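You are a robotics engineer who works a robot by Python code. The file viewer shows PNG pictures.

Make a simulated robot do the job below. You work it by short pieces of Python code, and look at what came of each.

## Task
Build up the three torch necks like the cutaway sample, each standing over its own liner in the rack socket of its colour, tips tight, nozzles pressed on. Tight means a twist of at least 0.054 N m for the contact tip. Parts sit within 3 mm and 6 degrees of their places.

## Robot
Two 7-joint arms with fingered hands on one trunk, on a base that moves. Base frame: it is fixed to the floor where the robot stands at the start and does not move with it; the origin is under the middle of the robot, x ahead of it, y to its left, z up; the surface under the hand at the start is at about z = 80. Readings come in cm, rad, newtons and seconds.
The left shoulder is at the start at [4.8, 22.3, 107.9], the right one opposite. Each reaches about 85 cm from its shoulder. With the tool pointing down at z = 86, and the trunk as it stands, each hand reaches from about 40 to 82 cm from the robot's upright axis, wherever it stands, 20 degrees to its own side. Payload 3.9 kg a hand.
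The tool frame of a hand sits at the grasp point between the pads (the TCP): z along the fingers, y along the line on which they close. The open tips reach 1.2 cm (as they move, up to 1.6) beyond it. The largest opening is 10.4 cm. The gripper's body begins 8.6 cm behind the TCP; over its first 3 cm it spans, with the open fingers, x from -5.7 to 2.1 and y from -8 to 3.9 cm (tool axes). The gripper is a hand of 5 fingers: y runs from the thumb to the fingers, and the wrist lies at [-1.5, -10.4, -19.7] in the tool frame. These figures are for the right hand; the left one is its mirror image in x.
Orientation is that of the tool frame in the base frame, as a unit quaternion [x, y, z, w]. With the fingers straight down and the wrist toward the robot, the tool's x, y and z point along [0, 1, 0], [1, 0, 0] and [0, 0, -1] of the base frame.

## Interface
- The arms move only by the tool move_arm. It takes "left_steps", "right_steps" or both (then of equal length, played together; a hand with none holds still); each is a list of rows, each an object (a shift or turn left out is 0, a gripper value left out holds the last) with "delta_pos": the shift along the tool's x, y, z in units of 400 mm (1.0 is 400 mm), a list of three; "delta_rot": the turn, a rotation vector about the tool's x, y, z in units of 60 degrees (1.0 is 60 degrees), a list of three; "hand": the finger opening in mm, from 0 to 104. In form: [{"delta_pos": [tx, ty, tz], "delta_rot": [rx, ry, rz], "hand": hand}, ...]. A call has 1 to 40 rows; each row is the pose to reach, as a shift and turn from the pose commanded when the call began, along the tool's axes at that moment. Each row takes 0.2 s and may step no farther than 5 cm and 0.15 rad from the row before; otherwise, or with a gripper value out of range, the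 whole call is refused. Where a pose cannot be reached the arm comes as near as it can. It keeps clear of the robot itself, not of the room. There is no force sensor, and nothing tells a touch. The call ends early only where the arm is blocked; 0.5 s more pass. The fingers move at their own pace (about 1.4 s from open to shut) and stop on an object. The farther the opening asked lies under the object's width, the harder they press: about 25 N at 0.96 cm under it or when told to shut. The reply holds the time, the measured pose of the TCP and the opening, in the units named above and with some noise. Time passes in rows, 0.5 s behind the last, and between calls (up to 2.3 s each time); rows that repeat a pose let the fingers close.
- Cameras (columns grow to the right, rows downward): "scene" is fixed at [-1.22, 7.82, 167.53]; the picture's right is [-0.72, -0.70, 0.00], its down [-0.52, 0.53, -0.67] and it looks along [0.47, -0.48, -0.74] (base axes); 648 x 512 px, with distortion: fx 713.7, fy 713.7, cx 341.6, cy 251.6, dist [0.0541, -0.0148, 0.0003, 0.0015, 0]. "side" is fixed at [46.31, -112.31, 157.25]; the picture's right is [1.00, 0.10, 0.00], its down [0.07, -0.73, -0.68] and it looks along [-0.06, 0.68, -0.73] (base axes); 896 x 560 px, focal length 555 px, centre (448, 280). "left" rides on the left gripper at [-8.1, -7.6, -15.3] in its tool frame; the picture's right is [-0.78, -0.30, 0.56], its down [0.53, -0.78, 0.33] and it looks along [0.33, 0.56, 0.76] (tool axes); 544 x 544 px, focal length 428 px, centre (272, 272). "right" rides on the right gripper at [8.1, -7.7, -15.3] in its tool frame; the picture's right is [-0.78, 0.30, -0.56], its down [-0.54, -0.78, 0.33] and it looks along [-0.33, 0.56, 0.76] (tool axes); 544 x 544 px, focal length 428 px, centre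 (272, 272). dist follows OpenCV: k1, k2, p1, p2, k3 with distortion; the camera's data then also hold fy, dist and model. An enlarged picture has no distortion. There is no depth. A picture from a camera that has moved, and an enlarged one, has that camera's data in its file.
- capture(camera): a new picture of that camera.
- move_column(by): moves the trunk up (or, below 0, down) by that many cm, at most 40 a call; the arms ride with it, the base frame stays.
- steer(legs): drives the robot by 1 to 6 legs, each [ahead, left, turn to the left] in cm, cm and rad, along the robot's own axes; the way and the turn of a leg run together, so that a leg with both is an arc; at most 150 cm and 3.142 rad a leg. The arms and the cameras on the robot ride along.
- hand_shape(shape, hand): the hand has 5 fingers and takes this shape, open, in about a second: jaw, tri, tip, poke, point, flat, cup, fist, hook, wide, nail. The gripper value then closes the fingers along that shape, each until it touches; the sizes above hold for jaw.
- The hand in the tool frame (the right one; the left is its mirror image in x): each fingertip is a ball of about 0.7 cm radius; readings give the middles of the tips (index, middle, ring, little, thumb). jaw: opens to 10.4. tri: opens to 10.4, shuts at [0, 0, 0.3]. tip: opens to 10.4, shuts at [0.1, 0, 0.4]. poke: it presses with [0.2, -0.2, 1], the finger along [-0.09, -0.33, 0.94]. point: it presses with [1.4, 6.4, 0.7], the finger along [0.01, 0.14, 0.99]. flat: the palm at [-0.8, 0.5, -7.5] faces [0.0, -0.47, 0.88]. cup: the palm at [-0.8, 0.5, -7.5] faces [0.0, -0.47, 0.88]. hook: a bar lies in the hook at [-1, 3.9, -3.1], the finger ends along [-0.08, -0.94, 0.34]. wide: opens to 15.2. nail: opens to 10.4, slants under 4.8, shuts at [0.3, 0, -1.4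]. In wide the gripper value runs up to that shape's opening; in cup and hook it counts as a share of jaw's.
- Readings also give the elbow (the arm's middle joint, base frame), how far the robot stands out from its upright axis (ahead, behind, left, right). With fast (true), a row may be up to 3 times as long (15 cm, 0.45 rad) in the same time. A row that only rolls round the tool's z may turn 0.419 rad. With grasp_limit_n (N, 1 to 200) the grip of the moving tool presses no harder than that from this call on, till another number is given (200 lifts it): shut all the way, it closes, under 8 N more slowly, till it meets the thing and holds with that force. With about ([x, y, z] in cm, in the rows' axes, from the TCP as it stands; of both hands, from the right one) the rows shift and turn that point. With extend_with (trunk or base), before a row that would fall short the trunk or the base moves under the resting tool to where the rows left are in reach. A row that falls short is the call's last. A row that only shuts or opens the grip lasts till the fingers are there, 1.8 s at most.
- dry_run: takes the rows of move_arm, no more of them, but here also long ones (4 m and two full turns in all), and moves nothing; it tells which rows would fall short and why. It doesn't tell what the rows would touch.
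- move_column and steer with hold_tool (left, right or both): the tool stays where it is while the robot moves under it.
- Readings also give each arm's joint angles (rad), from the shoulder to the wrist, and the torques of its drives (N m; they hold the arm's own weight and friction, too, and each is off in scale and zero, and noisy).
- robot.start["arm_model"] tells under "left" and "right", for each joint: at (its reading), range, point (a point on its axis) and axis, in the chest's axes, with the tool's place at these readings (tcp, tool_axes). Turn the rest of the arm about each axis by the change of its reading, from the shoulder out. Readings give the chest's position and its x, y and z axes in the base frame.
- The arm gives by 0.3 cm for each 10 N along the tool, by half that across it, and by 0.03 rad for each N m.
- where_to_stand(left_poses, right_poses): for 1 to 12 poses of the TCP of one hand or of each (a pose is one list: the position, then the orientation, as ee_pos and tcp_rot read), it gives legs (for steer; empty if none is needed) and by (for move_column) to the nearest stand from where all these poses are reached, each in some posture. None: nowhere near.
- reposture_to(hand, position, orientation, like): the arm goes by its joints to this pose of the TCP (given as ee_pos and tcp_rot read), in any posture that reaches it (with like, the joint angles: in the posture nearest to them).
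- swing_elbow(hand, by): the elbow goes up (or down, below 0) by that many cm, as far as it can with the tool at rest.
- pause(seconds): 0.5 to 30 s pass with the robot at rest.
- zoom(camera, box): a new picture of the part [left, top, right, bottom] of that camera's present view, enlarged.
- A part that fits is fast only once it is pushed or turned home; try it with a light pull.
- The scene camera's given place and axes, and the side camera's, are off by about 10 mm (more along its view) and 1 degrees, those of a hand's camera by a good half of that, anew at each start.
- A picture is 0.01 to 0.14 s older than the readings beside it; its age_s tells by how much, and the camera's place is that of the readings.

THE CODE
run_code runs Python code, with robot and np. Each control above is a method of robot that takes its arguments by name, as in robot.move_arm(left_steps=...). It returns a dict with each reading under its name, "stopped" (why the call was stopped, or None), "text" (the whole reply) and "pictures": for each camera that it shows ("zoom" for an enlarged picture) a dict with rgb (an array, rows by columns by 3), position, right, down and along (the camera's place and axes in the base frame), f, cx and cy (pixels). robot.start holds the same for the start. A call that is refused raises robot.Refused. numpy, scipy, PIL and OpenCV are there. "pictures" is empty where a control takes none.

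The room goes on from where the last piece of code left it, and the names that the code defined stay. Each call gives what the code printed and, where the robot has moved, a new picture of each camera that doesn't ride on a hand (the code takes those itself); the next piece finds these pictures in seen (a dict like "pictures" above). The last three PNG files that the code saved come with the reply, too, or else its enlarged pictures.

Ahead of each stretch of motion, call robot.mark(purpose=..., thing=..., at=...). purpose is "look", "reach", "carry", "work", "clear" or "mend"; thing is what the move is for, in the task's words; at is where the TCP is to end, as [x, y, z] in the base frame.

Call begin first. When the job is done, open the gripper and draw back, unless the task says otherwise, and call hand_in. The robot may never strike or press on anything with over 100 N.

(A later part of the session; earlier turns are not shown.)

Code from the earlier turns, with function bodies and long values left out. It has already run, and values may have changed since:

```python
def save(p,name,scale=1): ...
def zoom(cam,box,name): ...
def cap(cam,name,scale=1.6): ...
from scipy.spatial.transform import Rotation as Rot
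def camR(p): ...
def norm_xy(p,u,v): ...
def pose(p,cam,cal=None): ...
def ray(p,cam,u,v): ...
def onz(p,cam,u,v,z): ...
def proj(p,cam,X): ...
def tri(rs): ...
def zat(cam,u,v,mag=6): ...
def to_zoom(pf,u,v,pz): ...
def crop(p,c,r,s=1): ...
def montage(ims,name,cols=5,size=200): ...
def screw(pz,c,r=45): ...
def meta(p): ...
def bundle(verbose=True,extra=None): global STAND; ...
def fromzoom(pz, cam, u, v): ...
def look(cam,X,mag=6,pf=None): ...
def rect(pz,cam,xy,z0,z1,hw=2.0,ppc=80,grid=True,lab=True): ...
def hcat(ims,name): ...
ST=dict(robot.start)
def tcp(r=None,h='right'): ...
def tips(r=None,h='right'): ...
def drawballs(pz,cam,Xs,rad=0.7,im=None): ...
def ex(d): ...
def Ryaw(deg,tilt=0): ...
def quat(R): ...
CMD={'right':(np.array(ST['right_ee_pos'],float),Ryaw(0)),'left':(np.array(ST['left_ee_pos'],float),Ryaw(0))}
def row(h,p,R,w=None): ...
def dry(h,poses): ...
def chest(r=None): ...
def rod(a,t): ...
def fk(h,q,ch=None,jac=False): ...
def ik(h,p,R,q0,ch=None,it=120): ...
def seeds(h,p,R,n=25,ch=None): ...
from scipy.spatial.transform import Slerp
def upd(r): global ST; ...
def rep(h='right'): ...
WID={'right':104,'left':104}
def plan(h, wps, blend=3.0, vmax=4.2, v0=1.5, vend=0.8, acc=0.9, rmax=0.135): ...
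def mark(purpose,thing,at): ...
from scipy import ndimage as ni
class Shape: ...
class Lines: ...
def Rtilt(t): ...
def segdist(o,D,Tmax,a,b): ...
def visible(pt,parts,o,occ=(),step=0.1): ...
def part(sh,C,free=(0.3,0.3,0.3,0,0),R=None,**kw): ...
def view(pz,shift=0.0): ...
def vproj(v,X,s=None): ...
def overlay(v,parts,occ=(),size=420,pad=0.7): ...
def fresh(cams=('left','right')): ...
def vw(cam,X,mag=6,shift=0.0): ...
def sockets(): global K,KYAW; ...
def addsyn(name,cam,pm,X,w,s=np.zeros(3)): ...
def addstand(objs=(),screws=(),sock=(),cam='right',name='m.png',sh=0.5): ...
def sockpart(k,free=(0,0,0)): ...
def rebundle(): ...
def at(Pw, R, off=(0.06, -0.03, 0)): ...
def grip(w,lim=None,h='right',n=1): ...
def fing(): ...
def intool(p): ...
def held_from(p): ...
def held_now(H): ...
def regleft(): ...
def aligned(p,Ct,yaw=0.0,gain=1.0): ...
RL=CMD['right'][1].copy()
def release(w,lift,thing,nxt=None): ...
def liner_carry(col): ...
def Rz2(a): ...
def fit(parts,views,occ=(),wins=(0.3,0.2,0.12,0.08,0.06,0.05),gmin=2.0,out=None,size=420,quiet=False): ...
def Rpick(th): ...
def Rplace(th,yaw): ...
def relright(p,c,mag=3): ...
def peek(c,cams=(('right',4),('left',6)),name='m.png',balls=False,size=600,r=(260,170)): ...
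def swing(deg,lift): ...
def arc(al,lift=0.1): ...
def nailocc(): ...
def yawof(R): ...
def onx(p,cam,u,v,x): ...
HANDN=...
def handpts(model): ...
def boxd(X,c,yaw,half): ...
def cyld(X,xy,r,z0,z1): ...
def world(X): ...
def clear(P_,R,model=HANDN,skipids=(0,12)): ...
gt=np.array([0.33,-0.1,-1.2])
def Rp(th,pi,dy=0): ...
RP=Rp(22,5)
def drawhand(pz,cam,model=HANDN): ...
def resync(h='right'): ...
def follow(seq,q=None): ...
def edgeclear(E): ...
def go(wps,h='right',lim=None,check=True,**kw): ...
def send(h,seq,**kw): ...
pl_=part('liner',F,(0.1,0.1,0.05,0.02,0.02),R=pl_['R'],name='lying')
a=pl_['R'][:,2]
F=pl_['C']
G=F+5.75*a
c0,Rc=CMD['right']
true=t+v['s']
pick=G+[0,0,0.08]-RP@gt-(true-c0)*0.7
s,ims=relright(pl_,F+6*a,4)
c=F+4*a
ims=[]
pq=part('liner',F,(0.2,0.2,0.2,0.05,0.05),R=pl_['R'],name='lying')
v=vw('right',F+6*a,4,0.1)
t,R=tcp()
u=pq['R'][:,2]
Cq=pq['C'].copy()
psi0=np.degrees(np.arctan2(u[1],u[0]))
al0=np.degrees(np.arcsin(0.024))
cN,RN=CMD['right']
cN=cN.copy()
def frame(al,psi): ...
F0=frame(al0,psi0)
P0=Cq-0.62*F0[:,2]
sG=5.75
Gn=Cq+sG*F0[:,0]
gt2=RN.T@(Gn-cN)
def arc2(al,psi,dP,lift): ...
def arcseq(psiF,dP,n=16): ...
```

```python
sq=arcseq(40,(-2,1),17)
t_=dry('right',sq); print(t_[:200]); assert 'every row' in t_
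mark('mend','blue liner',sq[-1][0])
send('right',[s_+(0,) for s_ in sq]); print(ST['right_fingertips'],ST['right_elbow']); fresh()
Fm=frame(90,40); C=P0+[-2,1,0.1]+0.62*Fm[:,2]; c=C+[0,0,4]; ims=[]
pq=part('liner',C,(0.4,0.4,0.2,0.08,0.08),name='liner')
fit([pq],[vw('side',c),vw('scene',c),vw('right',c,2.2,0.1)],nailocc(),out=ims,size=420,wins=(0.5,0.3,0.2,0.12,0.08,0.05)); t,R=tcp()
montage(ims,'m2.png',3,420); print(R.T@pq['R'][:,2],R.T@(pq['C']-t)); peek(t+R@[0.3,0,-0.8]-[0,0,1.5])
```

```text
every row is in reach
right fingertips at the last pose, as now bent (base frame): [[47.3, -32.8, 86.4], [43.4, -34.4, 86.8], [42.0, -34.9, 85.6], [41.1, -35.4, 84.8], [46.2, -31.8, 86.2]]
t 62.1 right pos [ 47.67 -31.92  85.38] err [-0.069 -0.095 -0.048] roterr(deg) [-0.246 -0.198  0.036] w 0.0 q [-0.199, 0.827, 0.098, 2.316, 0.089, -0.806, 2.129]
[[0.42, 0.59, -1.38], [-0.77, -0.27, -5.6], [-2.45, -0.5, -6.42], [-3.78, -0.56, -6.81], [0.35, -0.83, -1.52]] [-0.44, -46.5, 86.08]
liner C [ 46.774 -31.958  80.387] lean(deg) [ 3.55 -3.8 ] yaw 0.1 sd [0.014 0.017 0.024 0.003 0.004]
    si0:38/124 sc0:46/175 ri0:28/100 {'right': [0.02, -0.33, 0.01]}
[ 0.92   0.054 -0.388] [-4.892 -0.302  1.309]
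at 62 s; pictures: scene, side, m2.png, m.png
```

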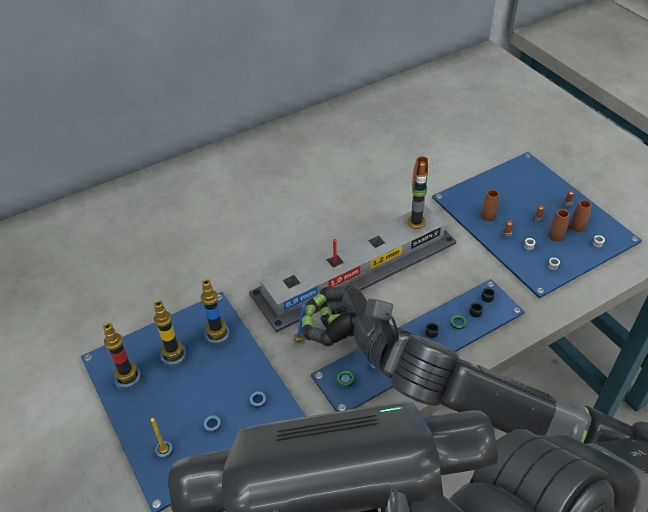

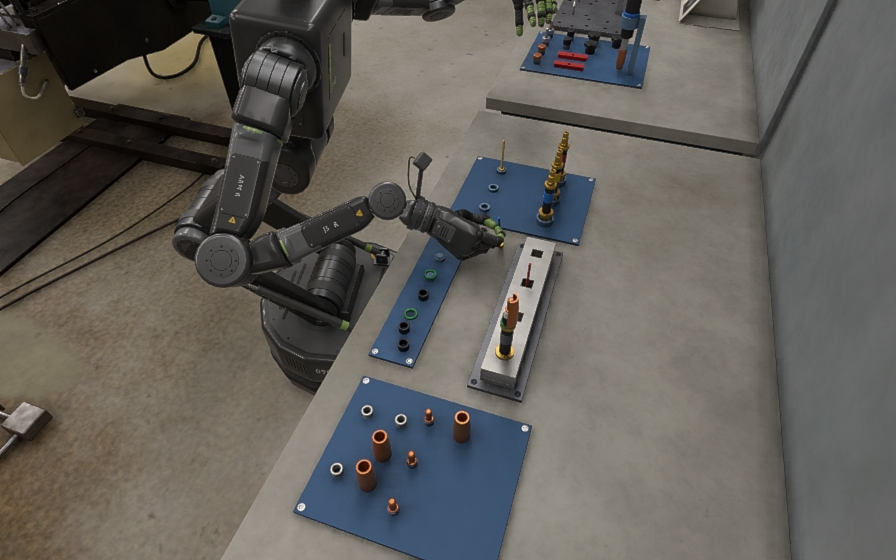

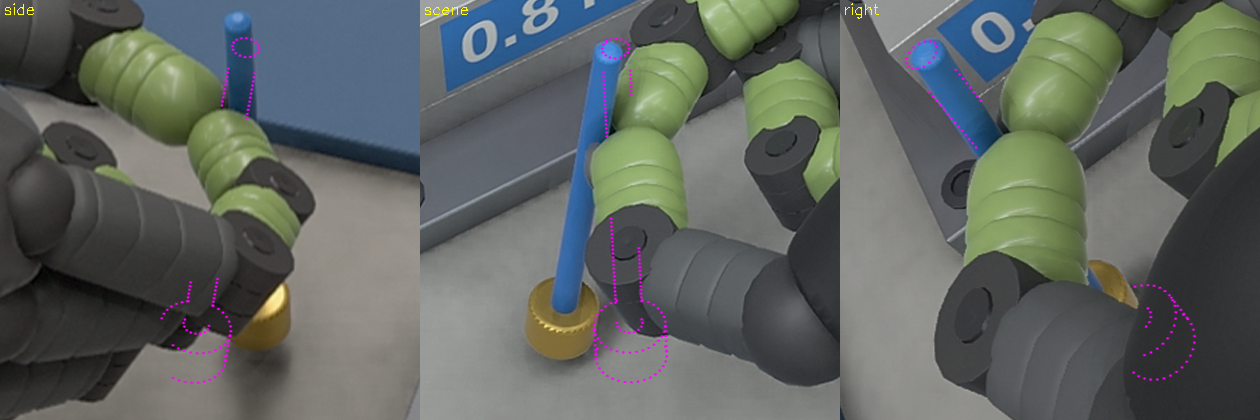

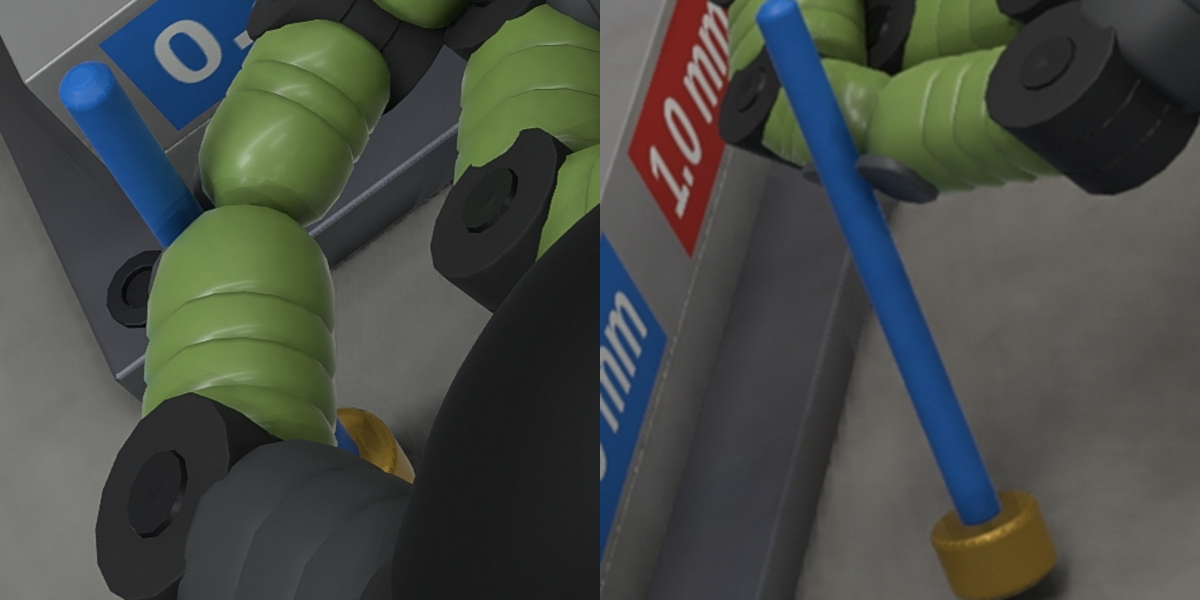

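```python
def manual_rod(cams,c,mags,name='m.png'):
    pzs=[look(cm,c,m) for cm,m in zip(cams,mags)]
    return pzs
vs=[vw('side',c),vw('scene',c),vw('right',c,2.2,0.1),vw('left',c,5,0.5)]
# foot and top from colour blobs in the scene picture, top from the side picture
def blob(v,kind):
    im=v['p']['rgb'].astype(int); r_,g_,b_=im[...,0],im[...,1],im[...,2]
    m=((r_>b_+50)&(g_>b_+30)&(r_>g_+15)) if kind=='brass' else ((b_>r_+90))
    lab,n=ni.label(ni.binary_opening(m,iterations=2)); return [(int((lab==i).sum()),np.round(ni.center_of_mass(lab==i)[::-1]).tolist()) for i in range(1,n+1)]
print(blob(vs[1],'brass'))
fb=max(blob(vs[1],'brass'))[1]; Cf=onz(vs[1]['p'],'scene',*fb,80.75); print(Cf)
tp=np.array([46.9,-31.7,86.2]); tp=tcp()[0]+tcp()[1]@np.array([0.35,-0.1,-0.95]); u=(tp-Cf)/np.linalg.norm(tp-Cf)
ims=[]; pq=part('liner',Cf-0.47*u,(0.3,0.3,0.2,0.06,0.06),R=Rz2(u),name='liner')
fit([pq],vs[:3],nailocc(),out=ims,size=420); montage(ims,'m2.png',3,420); t,R=tcp(); print(R.T@pq['R'][:,2],R.T@(pq['C']+5.75*pq['R'][:,2]-t))
```

```text
[(1442, [274.0, 341.0])]
[ 48.006 -31.273  80.75 ]
liner C [ 48.068 -31.342  80.513] lean(deg) [-10.14  -7.95] yaw -0.9 sd [0.014 0.014 0.021 0.003 0.005]
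    si0:50/154 sc0:96/197 ri0:22/40 {'right': [0.08, 0.16, 0.08]}
[ 0.803 -0.023 -0.595] [ 0.415 -0.202 -0.872]
at 62 s; pictures: m2.png
```

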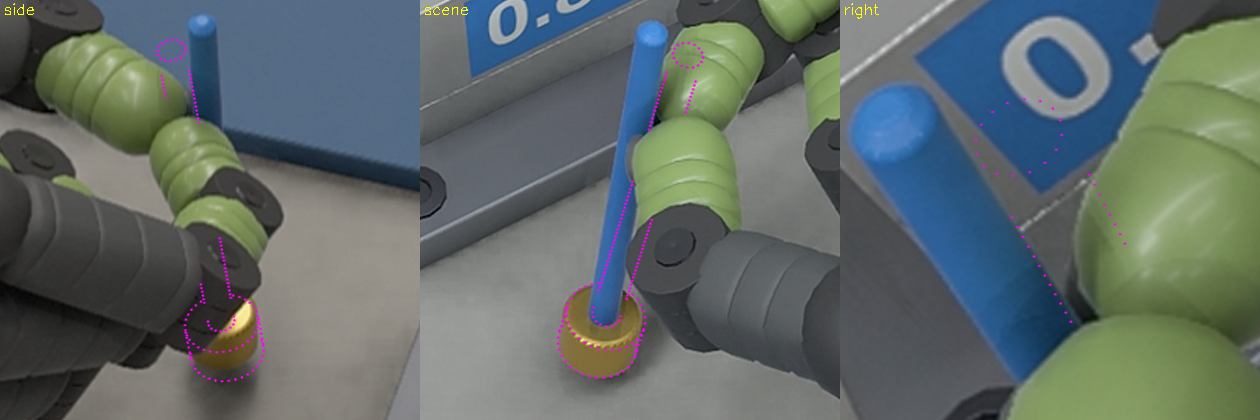

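```python
def ov_inv(v,parts,occ,size,pt,pad=0.7):
    pts=[vproj(v,(lambda L:L@p['R'].T+p['C'])(visible(p,parts,v['o']+v['s'],occ,0.12)[0]))[0] for p in parts]
    H,W=v['im'].shape[:2]; A=np.vstack(pts); A=A[(A[:,0]>0)&(A[:,1]>0)&(A[:,0]<W)&(A[:,1]<H)]
    ppc=v['p']['f']/vproj(v,parts[0]['C'][None])[1][0]; c_=(A.min(0)+A.max(0))/2; r=(A.max(0)-A.min(0)).max()/2+pad*ppc; k_=size/(2*r)
    return (np.array(pt)-size/2)/k_+c_
r1=ray(vs[0]['p'],'side',*ov_inv(vs[0],[pq],nailocc(),420,(202,25))); r2=ray(vs[1]['p'],'scene',*ov_inv(vs[1],[pq],nailocc(),420,(652-420,34)))
tp,e=tri([r1,r2]); print(tp,e)
u=(tp-Cf)/np.linalg.norm(tp-Cf); ims=[]; pq=part('liner',tp-8.2*u,(0.2,0.2,0.2,0.04,0.04),R=Rz2(u),name='liner')
vs=[vw('side',c),vw('scene',c),vw('right',c,2.2,0.1)]
fit([pq],vs,nailocc(),out=ims,size=420,wins=(0.2,0.12,0.08,0.05)); montage(ims,'m2.png',3,420); t,R=tcp(); print(R.T@pq['R'][:,2],R.T@(pq['C']+5.75*pq['R'][:,2]-t-vs[2]['s']))
```

```text
[ 47.107 -32.186  88.801] [0.0, 0.0]
liner C [ 47.939 -31.261  80.714] lean(deg) [-5.85 -6.29] yaw -0.3 sd [0.008 0.009 0.012 0.001 0.002]
    si0:111/175 sc0:191/225 ri0:59/61 {'right': [0.11, 0.07, 0.09]}
[ 0.848 -0.004 -0.53 ] [ 0.692 -0.247 -0.712]
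at 62 s; pictures: m2.png
```

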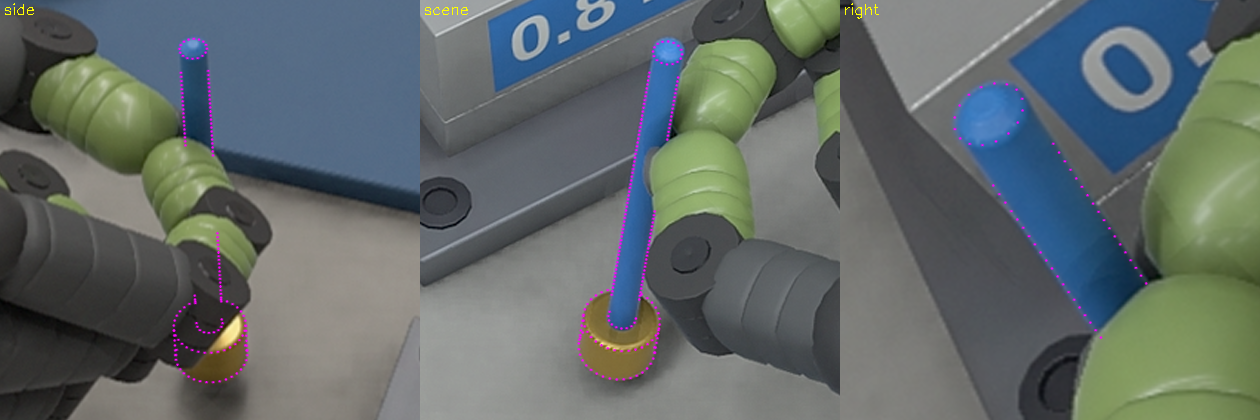

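```python
c0,Rn=CMD['right']; Ct=np.array([47.45,-31.75,80.24]); tg,Rt=aligned(pq,Ct); print(tg-c0,min(clear(tg,Rt).items(),key=lambda t:t[1][0]))
mid,Rmid=aligned(pq,(Ct+pq['C'])/2+[0,0,0.05],gain=0.55)
send('right',[(mid,Rmid,0),(tg+[0,0,0.1],Rt,0),(tg,Rt,0)])
fresh(); c=Ct+[0,0,4]; ims=[]; p2=part('liner',Ct,(0.3,0.3,0.2,0.06,0.06),name='liner'); vs=[vw('side',c),vw('scene',c),vw('right',c,2.2,0.1)]
fit([p2],vs,nailocc(),out=ims,size=420,wins=(0.4,0.3,0.2,0.12,0.08,0.05)); montage(ims,'m2.png',3,420); print(p2['q'])
if p2['q'].get('scene',0)>0.6 and np.linalg.norm(p2['R'][:2,2])<0.09 and p2['C'][2]<80.42:
    mark('clear','blue liner',tg); grip(22)
    fresh(); ims=[]; p2=part('liner',p2['C'],(0.3,0.3,0.2,0.06,0.06),name='liner'); vs=[vw('side',c),vw('scene',c),vw('right',c,2.2,0.1)]
    fit([p2],vs,nailocc(),out=ims,size=420); montage(ims,'m3.png',3,420)
```

```text
[-0.005  0.03  -0.444] ('table', (2.57, 8))
t 63.0 right pos [ 47.6  -31.74  85.1 ] err [-0.133  0.055  0.117] roterr(deg) [ 0.311 -0.079 -0.205] w 0.0 q [-0.117, 0.922, 0.023, 2.34, 0.134, -0.979, 2.098]
liner C [ 47.44  -31.654  80.249] lean(deg) [-0.1  -0.87] yaw -0.0 sd [0.008 0.009 0.012 0.001 0.002]
    si0:112/172 sc0:140/213 ri0:57/58 {'right': [0.09, 0.06, 0.05]}
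{'side': np.float64(0.6511627906976745), 'scene': np.float64(0.6572769953051644), 'right': np.float64(0.9827586206896551)}
t 64.3 right pos [ 47.61 -31.75  85.08] err [-0.123  0.045  0.097] roterr(deg) [ 0.311 -0.079 -0.205] w 2.2 q [-0.119, 0.922, 0.023, 2.339, 0.134, -0.977, 2.098]
liner C [ 47.515 -31.661  80.3  ] lean(deg) [-0.58  0.05] yaw 0.0 sd [0.012 0.013 0.013 0.002 0.002]
    si0:95/167 sc0:115/187 ri0:105/123 {'right': [0.17, 0.04, 0.03]}
at 64 s; pictures: scene, side, m2.png, m3.png
```

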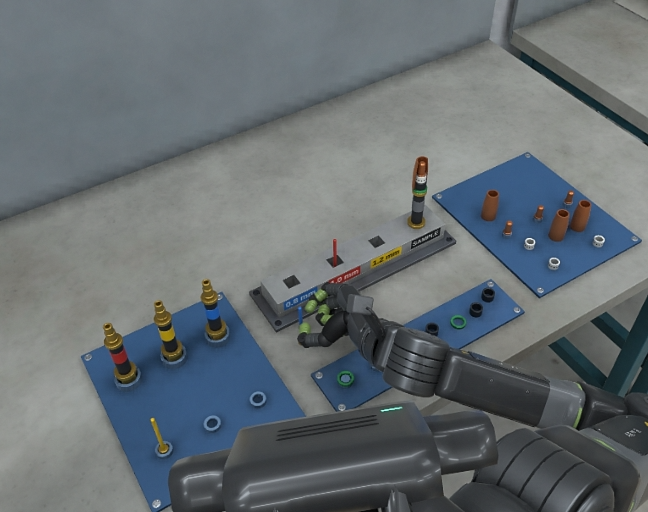

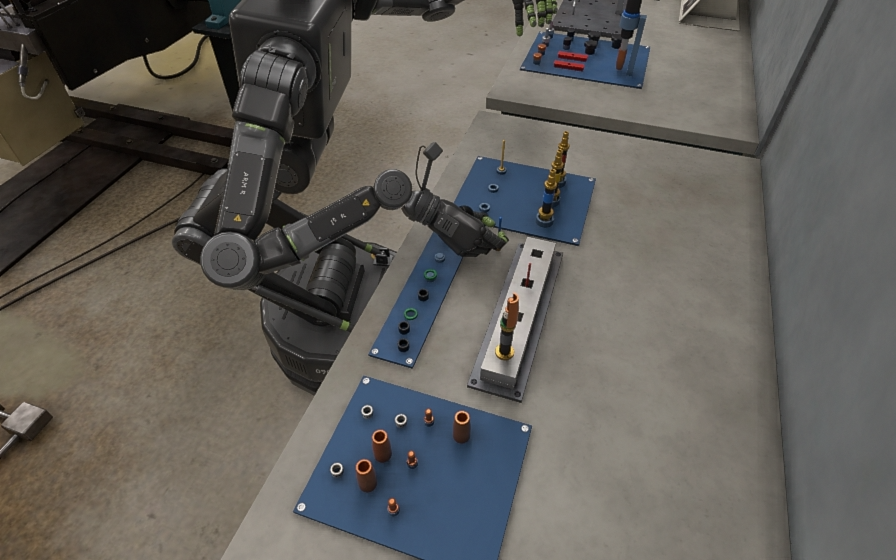

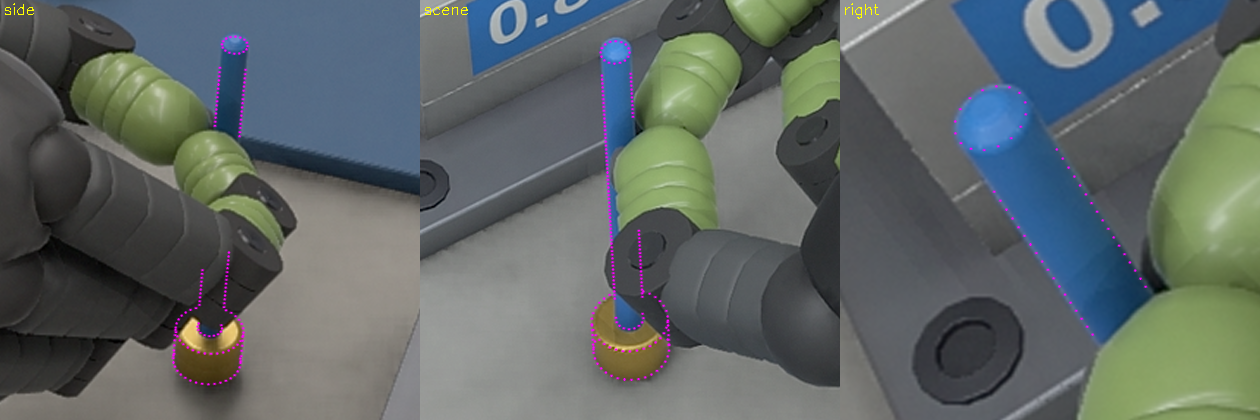

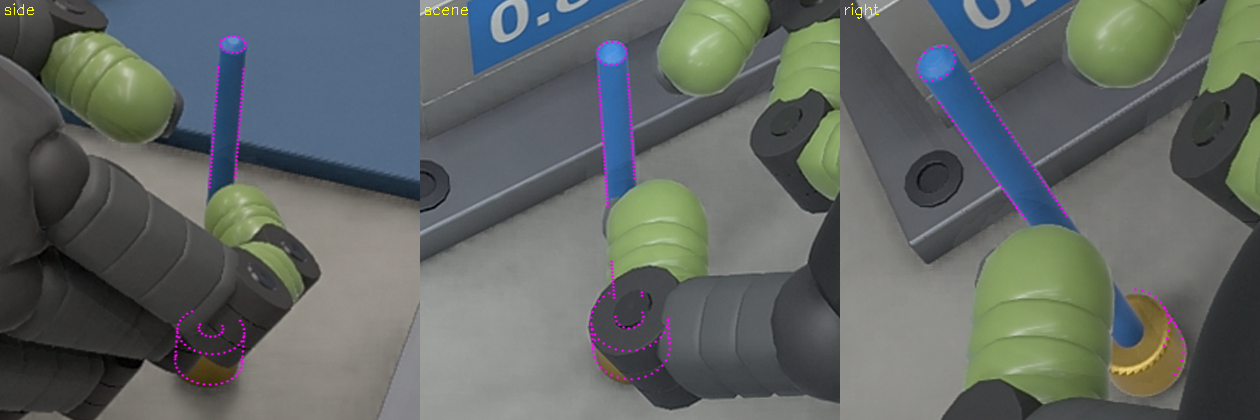

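```python
LB=np.array([47.48,-31.66,80.25]); c0,Rn=CMD['right']; zh=Rn[:,2]*[1,1,0]; zh/=np.linalg.norm(zh)
up=c0-2.5*zh+[0,0,8]
mark('clear','blue liner',up)
go([(c0-2.2*zh+[0,0,1.5],Rn,30),(up,Rn,45)],blend=1.0,v0=1.0,vend=1.5); print(ST['right_elbow'])
q0=np.array(ST['right_joint angles']); R15=Ryaw(15); hov=LB*[1,1,0]+[0,0,94]
q1,e,mg=ik('right',hov,R15,[1.5,1.1,-1.3,2.1,1.0,-1.2,1.0]); print(q1,e,mg)
for t_ in np.linspace(0,1,9):
    P_,R_,J,pt=fk('right',q0+(q1-q0)*t_,None,True); Ps,rs,ids=handpts(HANDN)
    print(P_.round(1),pt[3].round(0),round(edgeclear(pt[3]),1),min(clear(P_,R_).items(),key=lambda t:t[1][0]),round((cyld(P_+Ps@R_.T,LB,0.3,80,88.6)-rs).min(),1))
```

```text
t 66.4 right pos [ 45.64 -33.29  93.08] err [-0.047 -0.059  0.097] roterr(deg) [ 0.311 -0.079 -0.205] w 4.46 q [-0.208, 1.091, 0.321, 2.473, 0.412, -1.094, 2.11]
[1.7, -51.68, 93.55]
[ 1.567  1.343 -1.229  2.053  1.358 -1.189  0.477] 7.461866228311045e-15 0.4607051602081369
[ 45.6 -33.1  93.2] [  2. -52.  94.] 20.3 ('base', (9.0, 0)) 5.8
[ 46.9 -30.1  92.3] [  5. -52.  94.] 17.7 ('base', (9.0, 0)) 4.1
[ 47.7 -27.7  91.6] [  8. -52.  95.] 16.1 ('Nb', (8.77, 0)) 3.2
[ 48.1 -26.3  91.3] [ 11. -52.  97.] 15.6 ('Nb', (6.98, 1)) 3.2
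[ 48.3 -25.8  91.2] [ 13. -53.  99.] 16.2 ('Nb', (5.96, 2)) 4.0
[ 48.3 -26.3  91.4] [ 14. -53. 101.] 17.7 ('Nb', (5.42, 2)) 5.1
[ 48.2 -27.6  91.9] [ 15. -53. 103.] 19.6 ('Nb', (5.71, 2)) 5.3
[ 47.9 -29.5  92.8] [ 15. -53. 106.] 21.7 ('Nb', (6.76, 2)) 5.3
[ 47.5 -31.7  94. ] [ 14. -54. 108.] 23.8 ('Nb', (8.45, 2)) 6.1
at 66 s; pictures: scene, side
```

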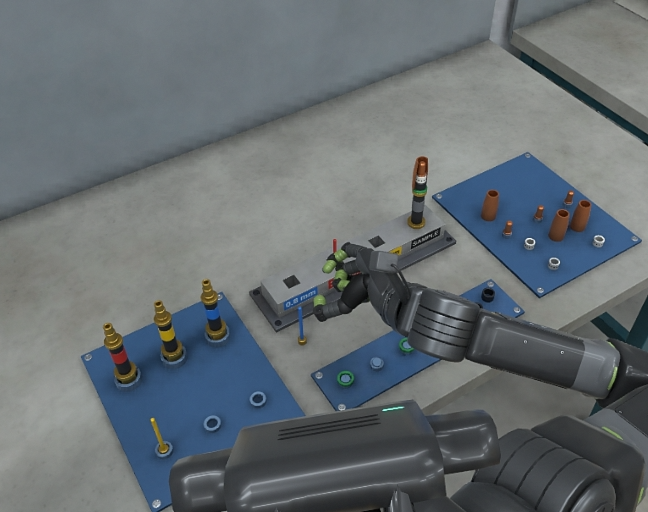

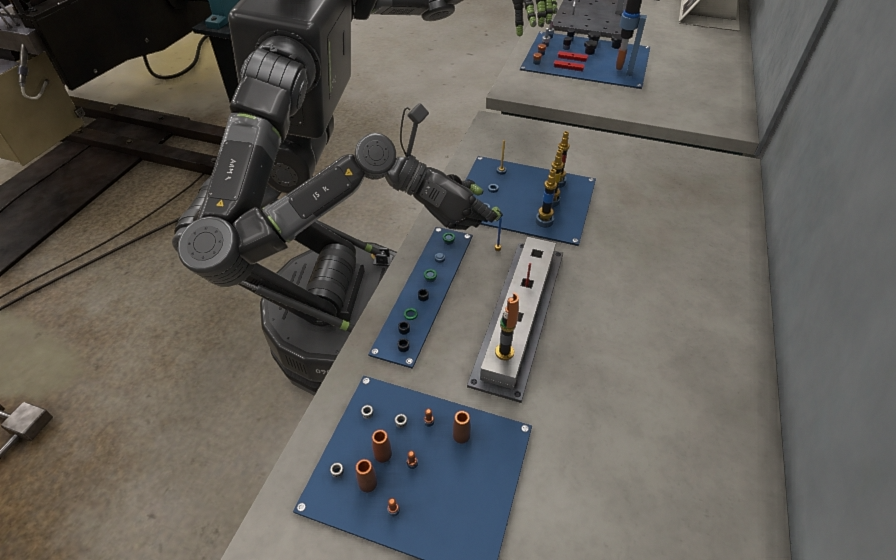

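```python
ims=[]; p2=part('liner',LB,(0.2,0.2,0.1,0,0),name='liner'); c=LB+[0,0,4]
fit([p2],[vw('side',c),vw('scene',c)],out=ims); LB=p2['C'].copy()
hov=LB*[1,1,0]+[0,0,90.2]
mark('mend','blue liner',hov-[0,0,2.5])
upd(robot.hand_shape(shape='tri',hand='right')); WID['right']=104; print(ST['right_fingertips'])
go([(hov+[-0.3,-0.3,3.5],R15,35),(hov,R15,16)],blend=1.5,v0=2.0,vend=0.5); print(ST['right_fingertips'],ST['right_elbow'])
fresh(); cap('right','r5'); t,R=tcp(); peek(t,(('right',4),('side',6)),name='m3.png',balls=False)
```

```text
liner C [ 47.448 -31.655  80.227] lean(deg) [0. 0.] yaw 0.0 sd [0.003 0.005 0.011]
    si0:219/247 sc0:214/246 {}
[[0.81, 5.65, 0.33], [-0.94, 5.49, 0.49], [-2.47, -0.73, -5.56], [-3.66, -0.78, -6.2], [-0.05, -5.86, 0.22]]
t 71.6 right pos [ 47.38 -31.67  90.1 ] err [-0.068 -0.015 -0.1  ] roterr(deg) [ 0.273 -0.209 -0.046] w 1.53 q [-0.511, 1.911, 0.555, 2.077, 1.396, -0.764, 0.604]
[[0.87, 1.41, 0.35], [-0.94, 1.53, 0.34], [-2.49, -0.69, -5.49], [-3.72, -0.96, -6.15], [0.0, -1.57, 0.28]] [13.21, -52.74, 116.47]
at 72 s; pictures: scene, side, r5.png, m3.png
```

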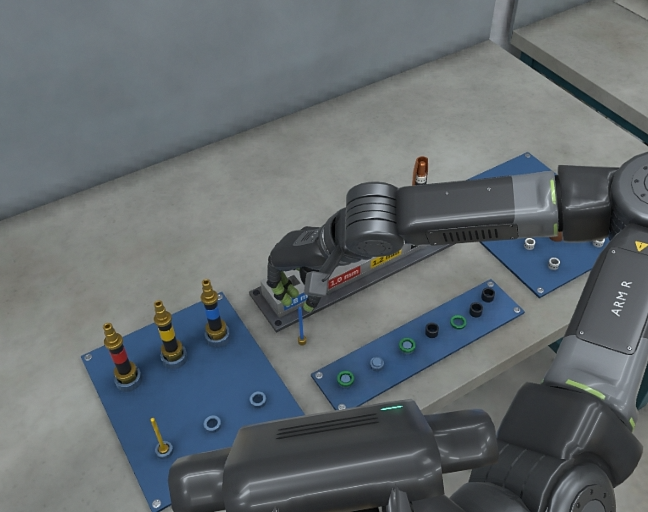

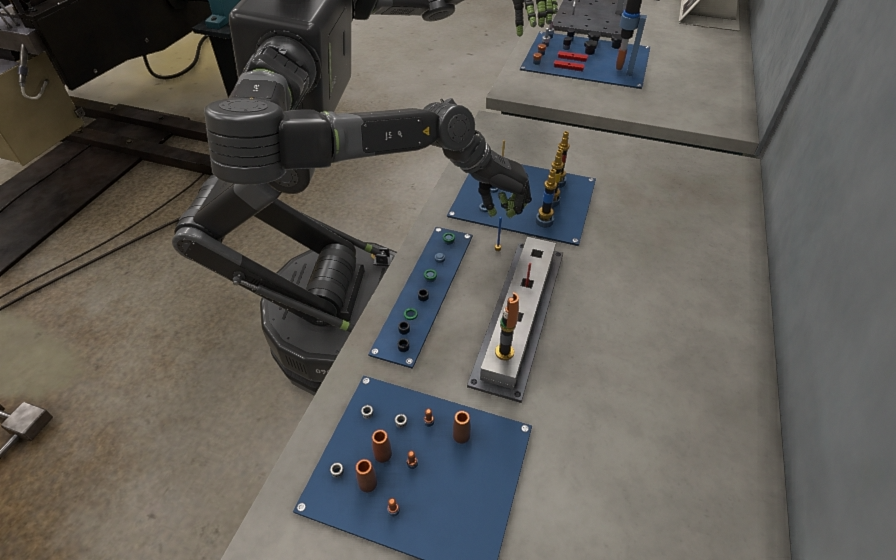

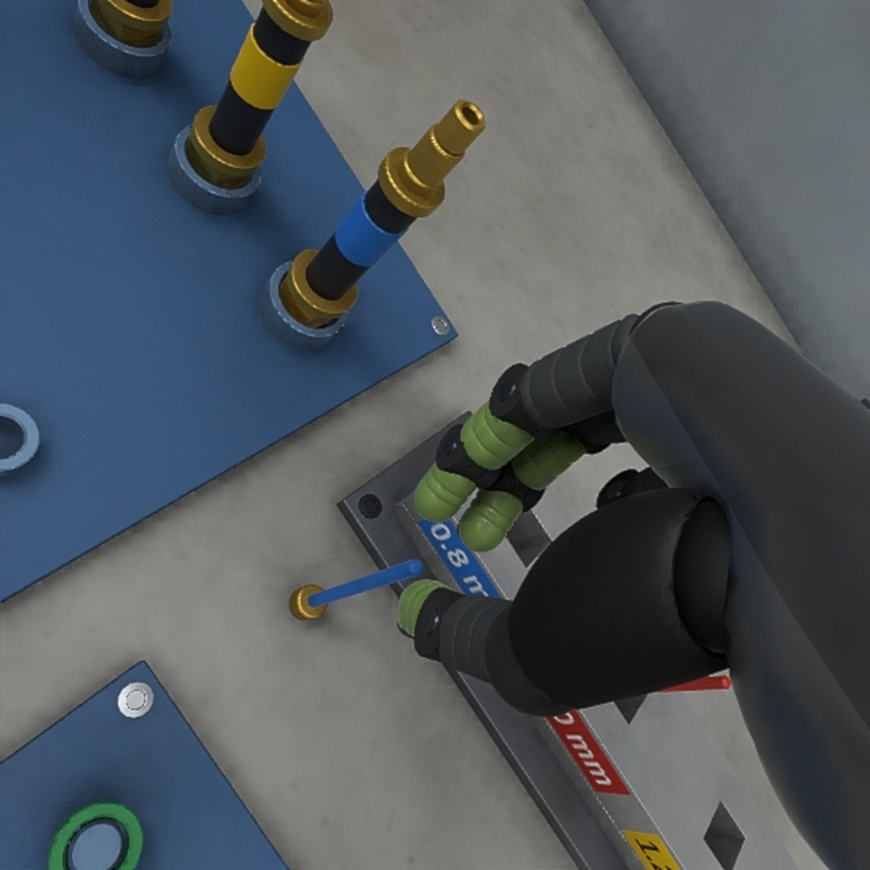

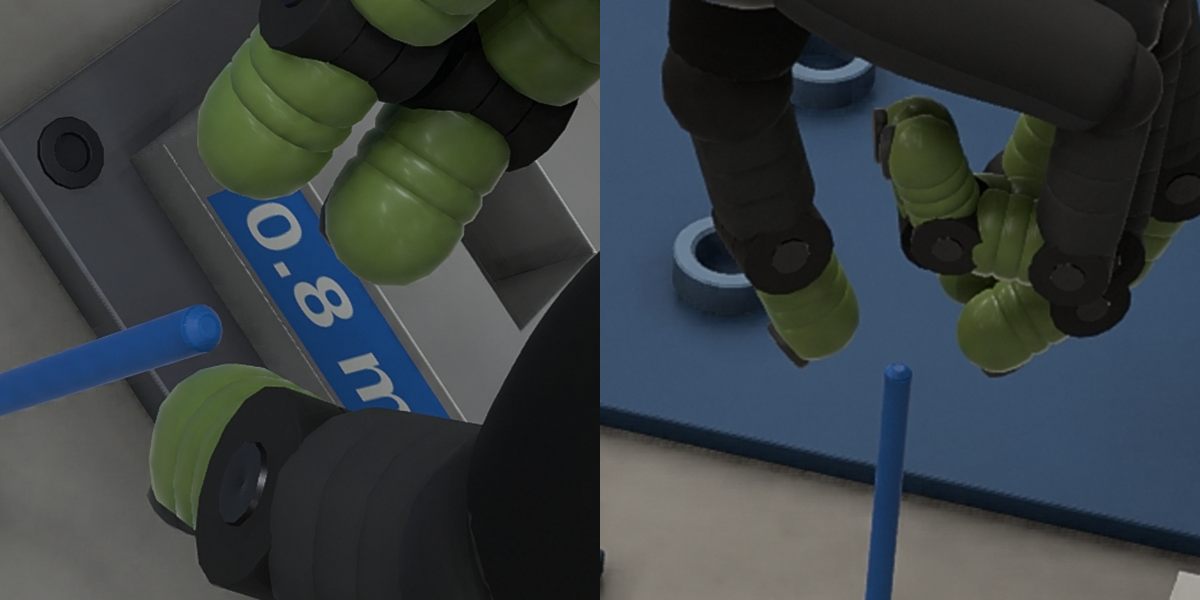

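```python
upd(robot.hand_shape(shape='tip',hand='right')); WID['right']=104
tg=at((LB[0],LB[1],86.6),RL,(0.05,-0.03,0.3))
c0,_=CMD['right']
go([(c0*[0,0,1]+tg*[1,1,0]-[0,0,1.0],RL,12),(tg,RL,12)],blend=0.5,v0=0.4,vend=0.3,acc=0.15,vmax=0.8); print(ST['right_fingertips']); fresh()
def check_rod(L,zr=(0,9),cams=('side','scene'),free=(0.15,0.15,0.1,0.03,0.03),R=None,name='m.png'):
    ims=[]; p=part('liner',L,free,zr=zr,name='liner',R=R); c=L+[0,0,4.5]; v=vw('right',c,2.6,0.2)
    fit([p],[v]+[vw(cm,c) for cm in cams],fing(),out=ims); t,R_=tcp(); t=t+v['s']
    a_=R_.T@p['R'][:,2]; c_=R_.T@(p['C']-t); print('rod at pads',(c_+a_*(0.3-c_[2])/a_[2]).round(3),'axis',a_.round(3),'foot depth',c_[2].round(2),'true-cmd',(t-CMD['right'][0]).round(2))
    pz=look('right',t+R_@[0,0,0.2],6); ims.append(pz['rgb']); montage(ims,name,2,480); return p
p=check_rod(LB)
```

```text
t 74.6 right pos [ 47.57 -31.75  86.93] err [ 0.096 -0.051  0.029] roterr(deg) [ 0.084 -0.159  0.046] w 1.35 q [-0.586, 1.88, 0.522, 2.107, 1.203, -0.667, 0.717]
[[0.11, 0.98, 0.34], [-0.87, -0.39, -4.79], [-2.52, -0.71, -5.61], [-3.63, -0.79, -6.38], [-0.04, -1.41, 0.27]]
liner C [ 47.448 -31.657  80.226] lean(deg) [0.   0.03] yaw -0.0 sd [0.006 0.007 0.011 0.001 0.001]
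    ri0:196/213 si0:196/233 sc0:204/224 {'right': [0.03, 0.05, -0.05]}
rod at pads [ 0.087 -0.147  0.3  ] axis [ 0.001  0.057 -0.998] foot depth 6.64 true-cmd [ 0.12 -0.01 -0.02]
at 75 s; pictures: scene, side, m.png
```

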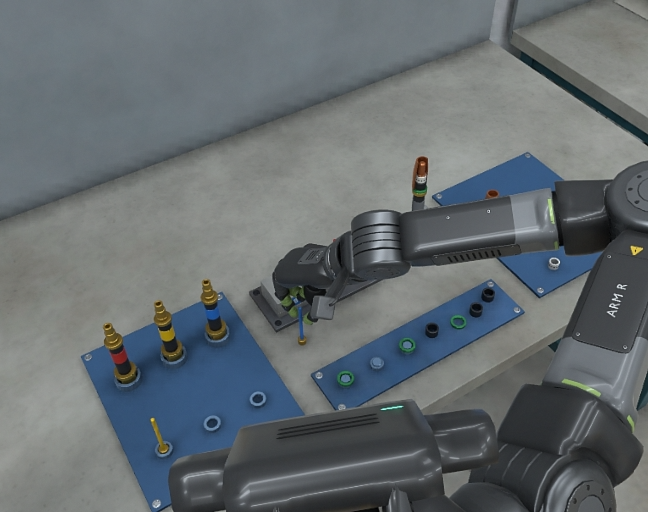

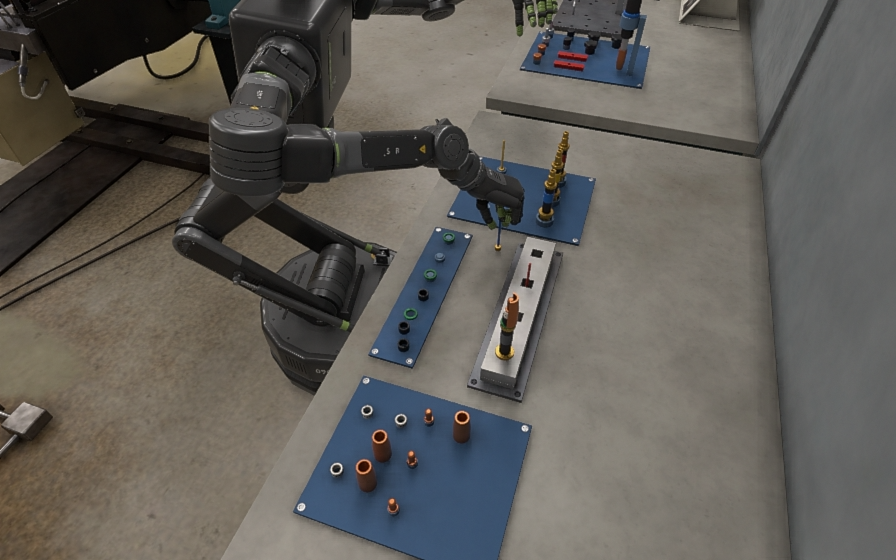

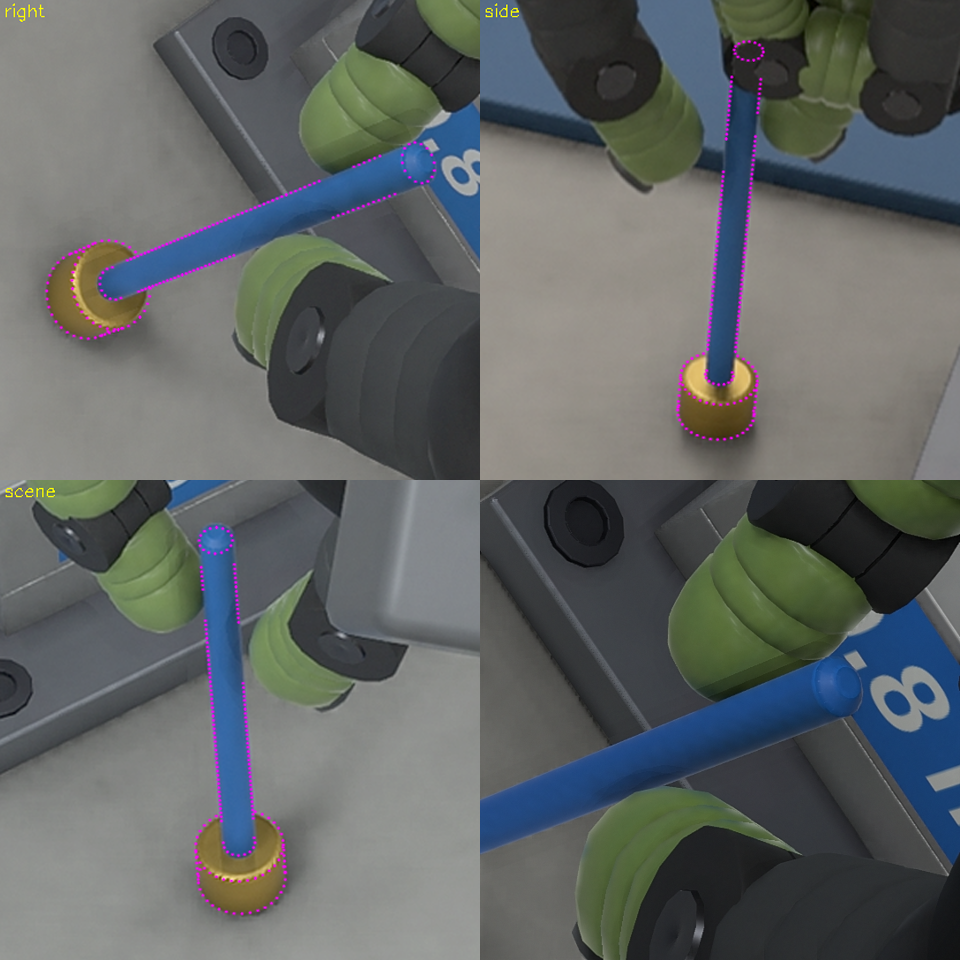

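```python
class Ball:
    def __init__(s,r,d,cosmin=0.0): s.r=r; s.d=np.array(d,float)/np.linalg.norm(d); s.cm=cosmin
    def inside(s,L): return np.linalg.norm(L,axis=-1)<s.r-0.05
    def edges(s,ol,step=0.1):
        n=ol/np.linalg.norm(ol); a=np.cross(n,[0.1,0.2,1]);a/=np.linalg.norm(a);b=np.cross(n,a); t=np.linspace(0,2*np.pi,72,endpoint=False)[:,None]
        U=np.cos(t)*a+np.sin(t)*b; T=-np.sin(t)*a+np.cos(t)*b; k=U@s.d>s.cm
        return s.r*U[k],T[k]
def padfit(ri=0.64,rt=0.74,name='m2.png',cams=('side','scene'),s=None):
    t,R=tcp(); T=tips(); ims=[]; res=[]
    for i,r_,d in [(0,ri,[0,-0.6,0.8]),(4,rt,[0,0.5,0.85])]:
        b=part(Ball(r_,R@d,-0.1),T[i]+s+[0,0,0.08],(0.15,0.15,0.15),name='pad%d'%i)
        v=vw('right',T[i],6); v['s']=s.copy()
        fit([b],[v]+[vw(c_,T[i]) for c_ in cams],out=ims,size=300,wins=(0.15,0.1,0.07,0.05),quiet=True)
        res.append(R.T@(b['C']-t-s)); print(i,'pad in tool',res[-1].round(3),'reading',ST['right_fingertips'][i],b['q'])
    montage(ims,name,3,300); return res
v=vw('right',LB+[0,0,4.5],2.6,0.2); fit([part('liner',LB,(0,0,0))],[v],fing(),quiet=True); s=v['s']
padfit(s=s)
```

```text
0 pad in tool [0.088 0.898 0.326] reading [0.11, 0.98, 0.34] {'right': np.float64(0.6410256410256411), 'side': np.float64(0.3333333333333333), 'scene': np.float64(0.8717948717948718)}
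4 pad in tool [ 0.024 -1.447  0.193] reading [-0.04, -1.41, 0.27] {'right': np.float64(0.8536585365853658), 'side': np.float64(0.358974358974359), 'scene': np.float64(0.7)}
at 75 s; pictures: m2.png
```

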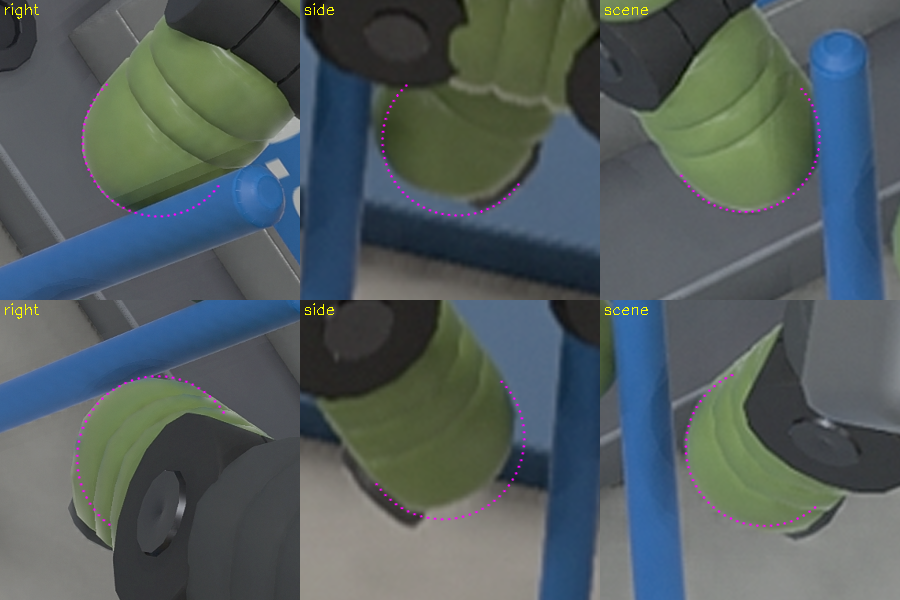

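```python
grip(2,6); print(ST['right_fingertips']); fresh(); p=check_rod(LB)
```

```text
t 75.5 right pos [ 47.61 -31.73  86.91] err [ 0.136 -0.031  0.009] roterr(deg) [ 0.084 -0.159  0.046] w 0.08 q [-0.588, 1.881, 0.522, 2.105, 1.203, -0.665, 0.717]
[[0.12, 0.6, 0.39], [-0.91, -0.38, -4.8], [-2.49, -0.75, -5.65], [-3.6, -0.81, -6.36], [0.01, -0.97, 0.34]]
liner C [ 47.136 -31.751  80.315] lean(deg) [2.65 0.45] yaw -0.0 sd [0.006 0.007 0.01  0.002 0.002]
    ri0:154/170 si0:161/195 sc0:164/181 {'right': [0.03, 0.05, -0.07]}
rod at pads [ 0.033 -0.23   0.3  ] axis [-0.003  0.104 -0.995] foot depth 6.48 true-cmd [ 0.16  0.02 -0.06]
at 76 s; pictures: scene, side, m.png
```

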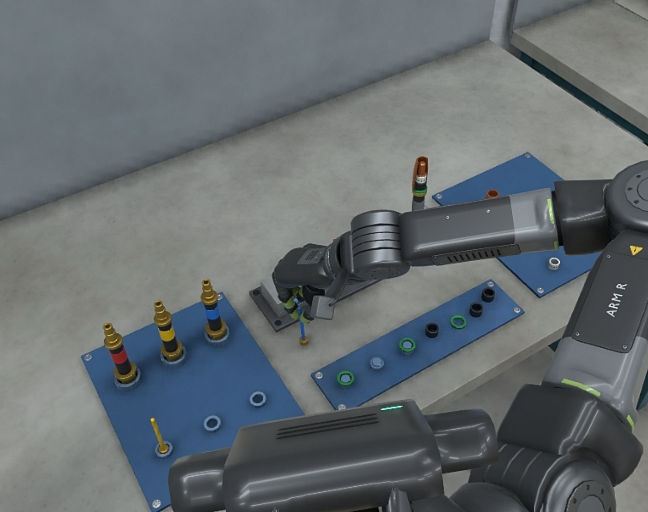

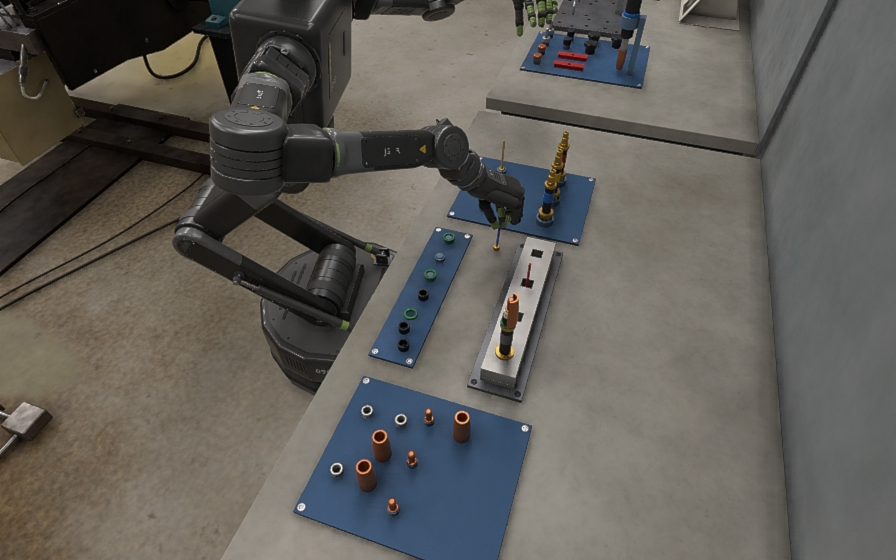

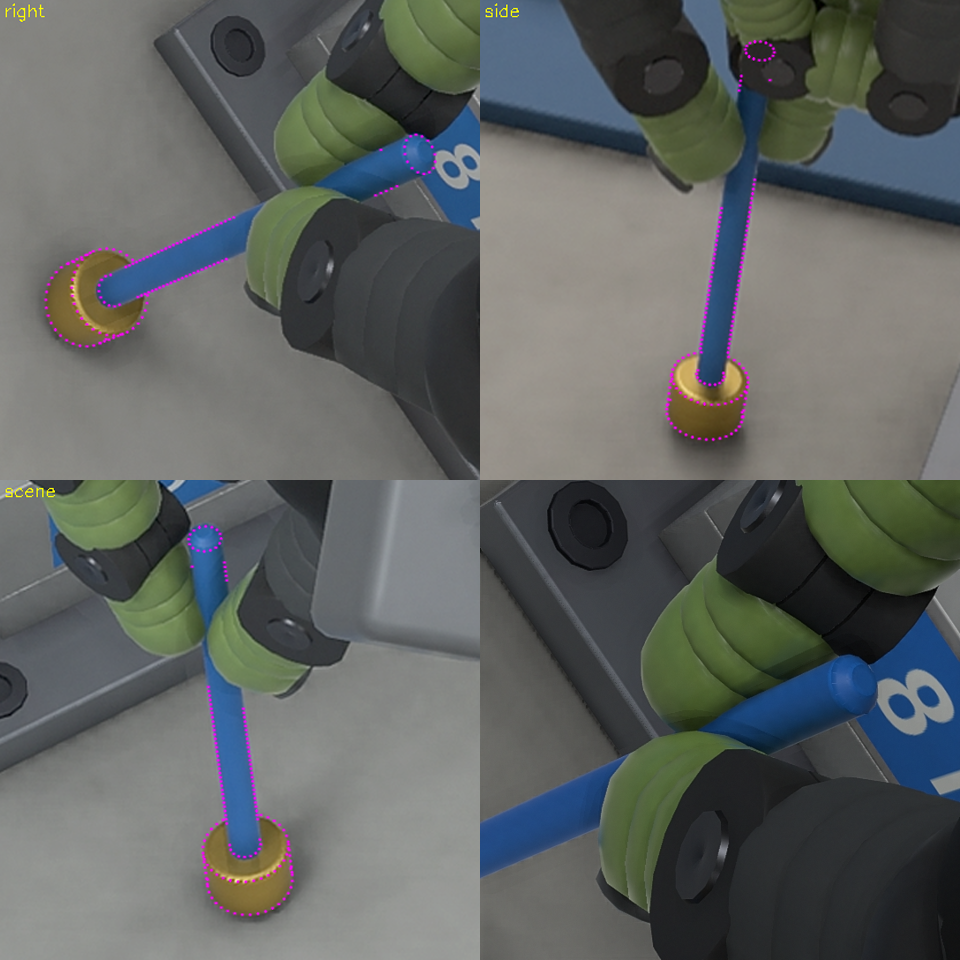

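```python
mark('mend','blue liner',K['blue']*[1,1,0]+[0,0,87.7])
tg,Rt=aligned(p,p['C']+[0.3,0.05,0.45])
c0,R0_=CMD['right']
send('right',[((c0+tg)/2,Slerp([0,1],Rot.from_matrix([R0_,Rt]))([0.5]).as_matrix()[0],2),(tg,Rt,2)]); print(ST['right_fingertips']); fresh()
p=check_rod(p['C']+[0.3,0.05,0.45],free=(0.2,0.2,0.2,0.04,0.04))
```

```text
t 76.5 right pos [ 47.44 -31.64  87.3 ] err [-0.029  0.061 -0.06 ] roterr(deg) [ 0.107 -0.468 -0.032] w 0.08 q [-0.576, 1.834, 0.524, 2.133, 1.129, -0.658, 0.747]
[[0.12, 0.6, 0.39], [-1.0, -0.44, -5.34], [-2.46, -0.63, -6.17], [-3.67, -0.68, -6.79], [0.0, -0.93, 0.29]]
liner C [ 47.803 -31.602  80.739] lean(deg) [-2.89 -1.71] yaw -0.0 sd [0.006 0.007 0.011 0.002 0.002]
    ri0:147/163 si0:168/199 sc0:156/177 {'right': [0.09, 0.03, 0.0]}
rod at pads [-0.16  -0.126  0.3  ] axis [-0.02   0.053 -0.998] foot depth 6.55 true-cmd [ 0.07  0.09 -0.06]
at 76 s; pictures: scene, side, m.png
```

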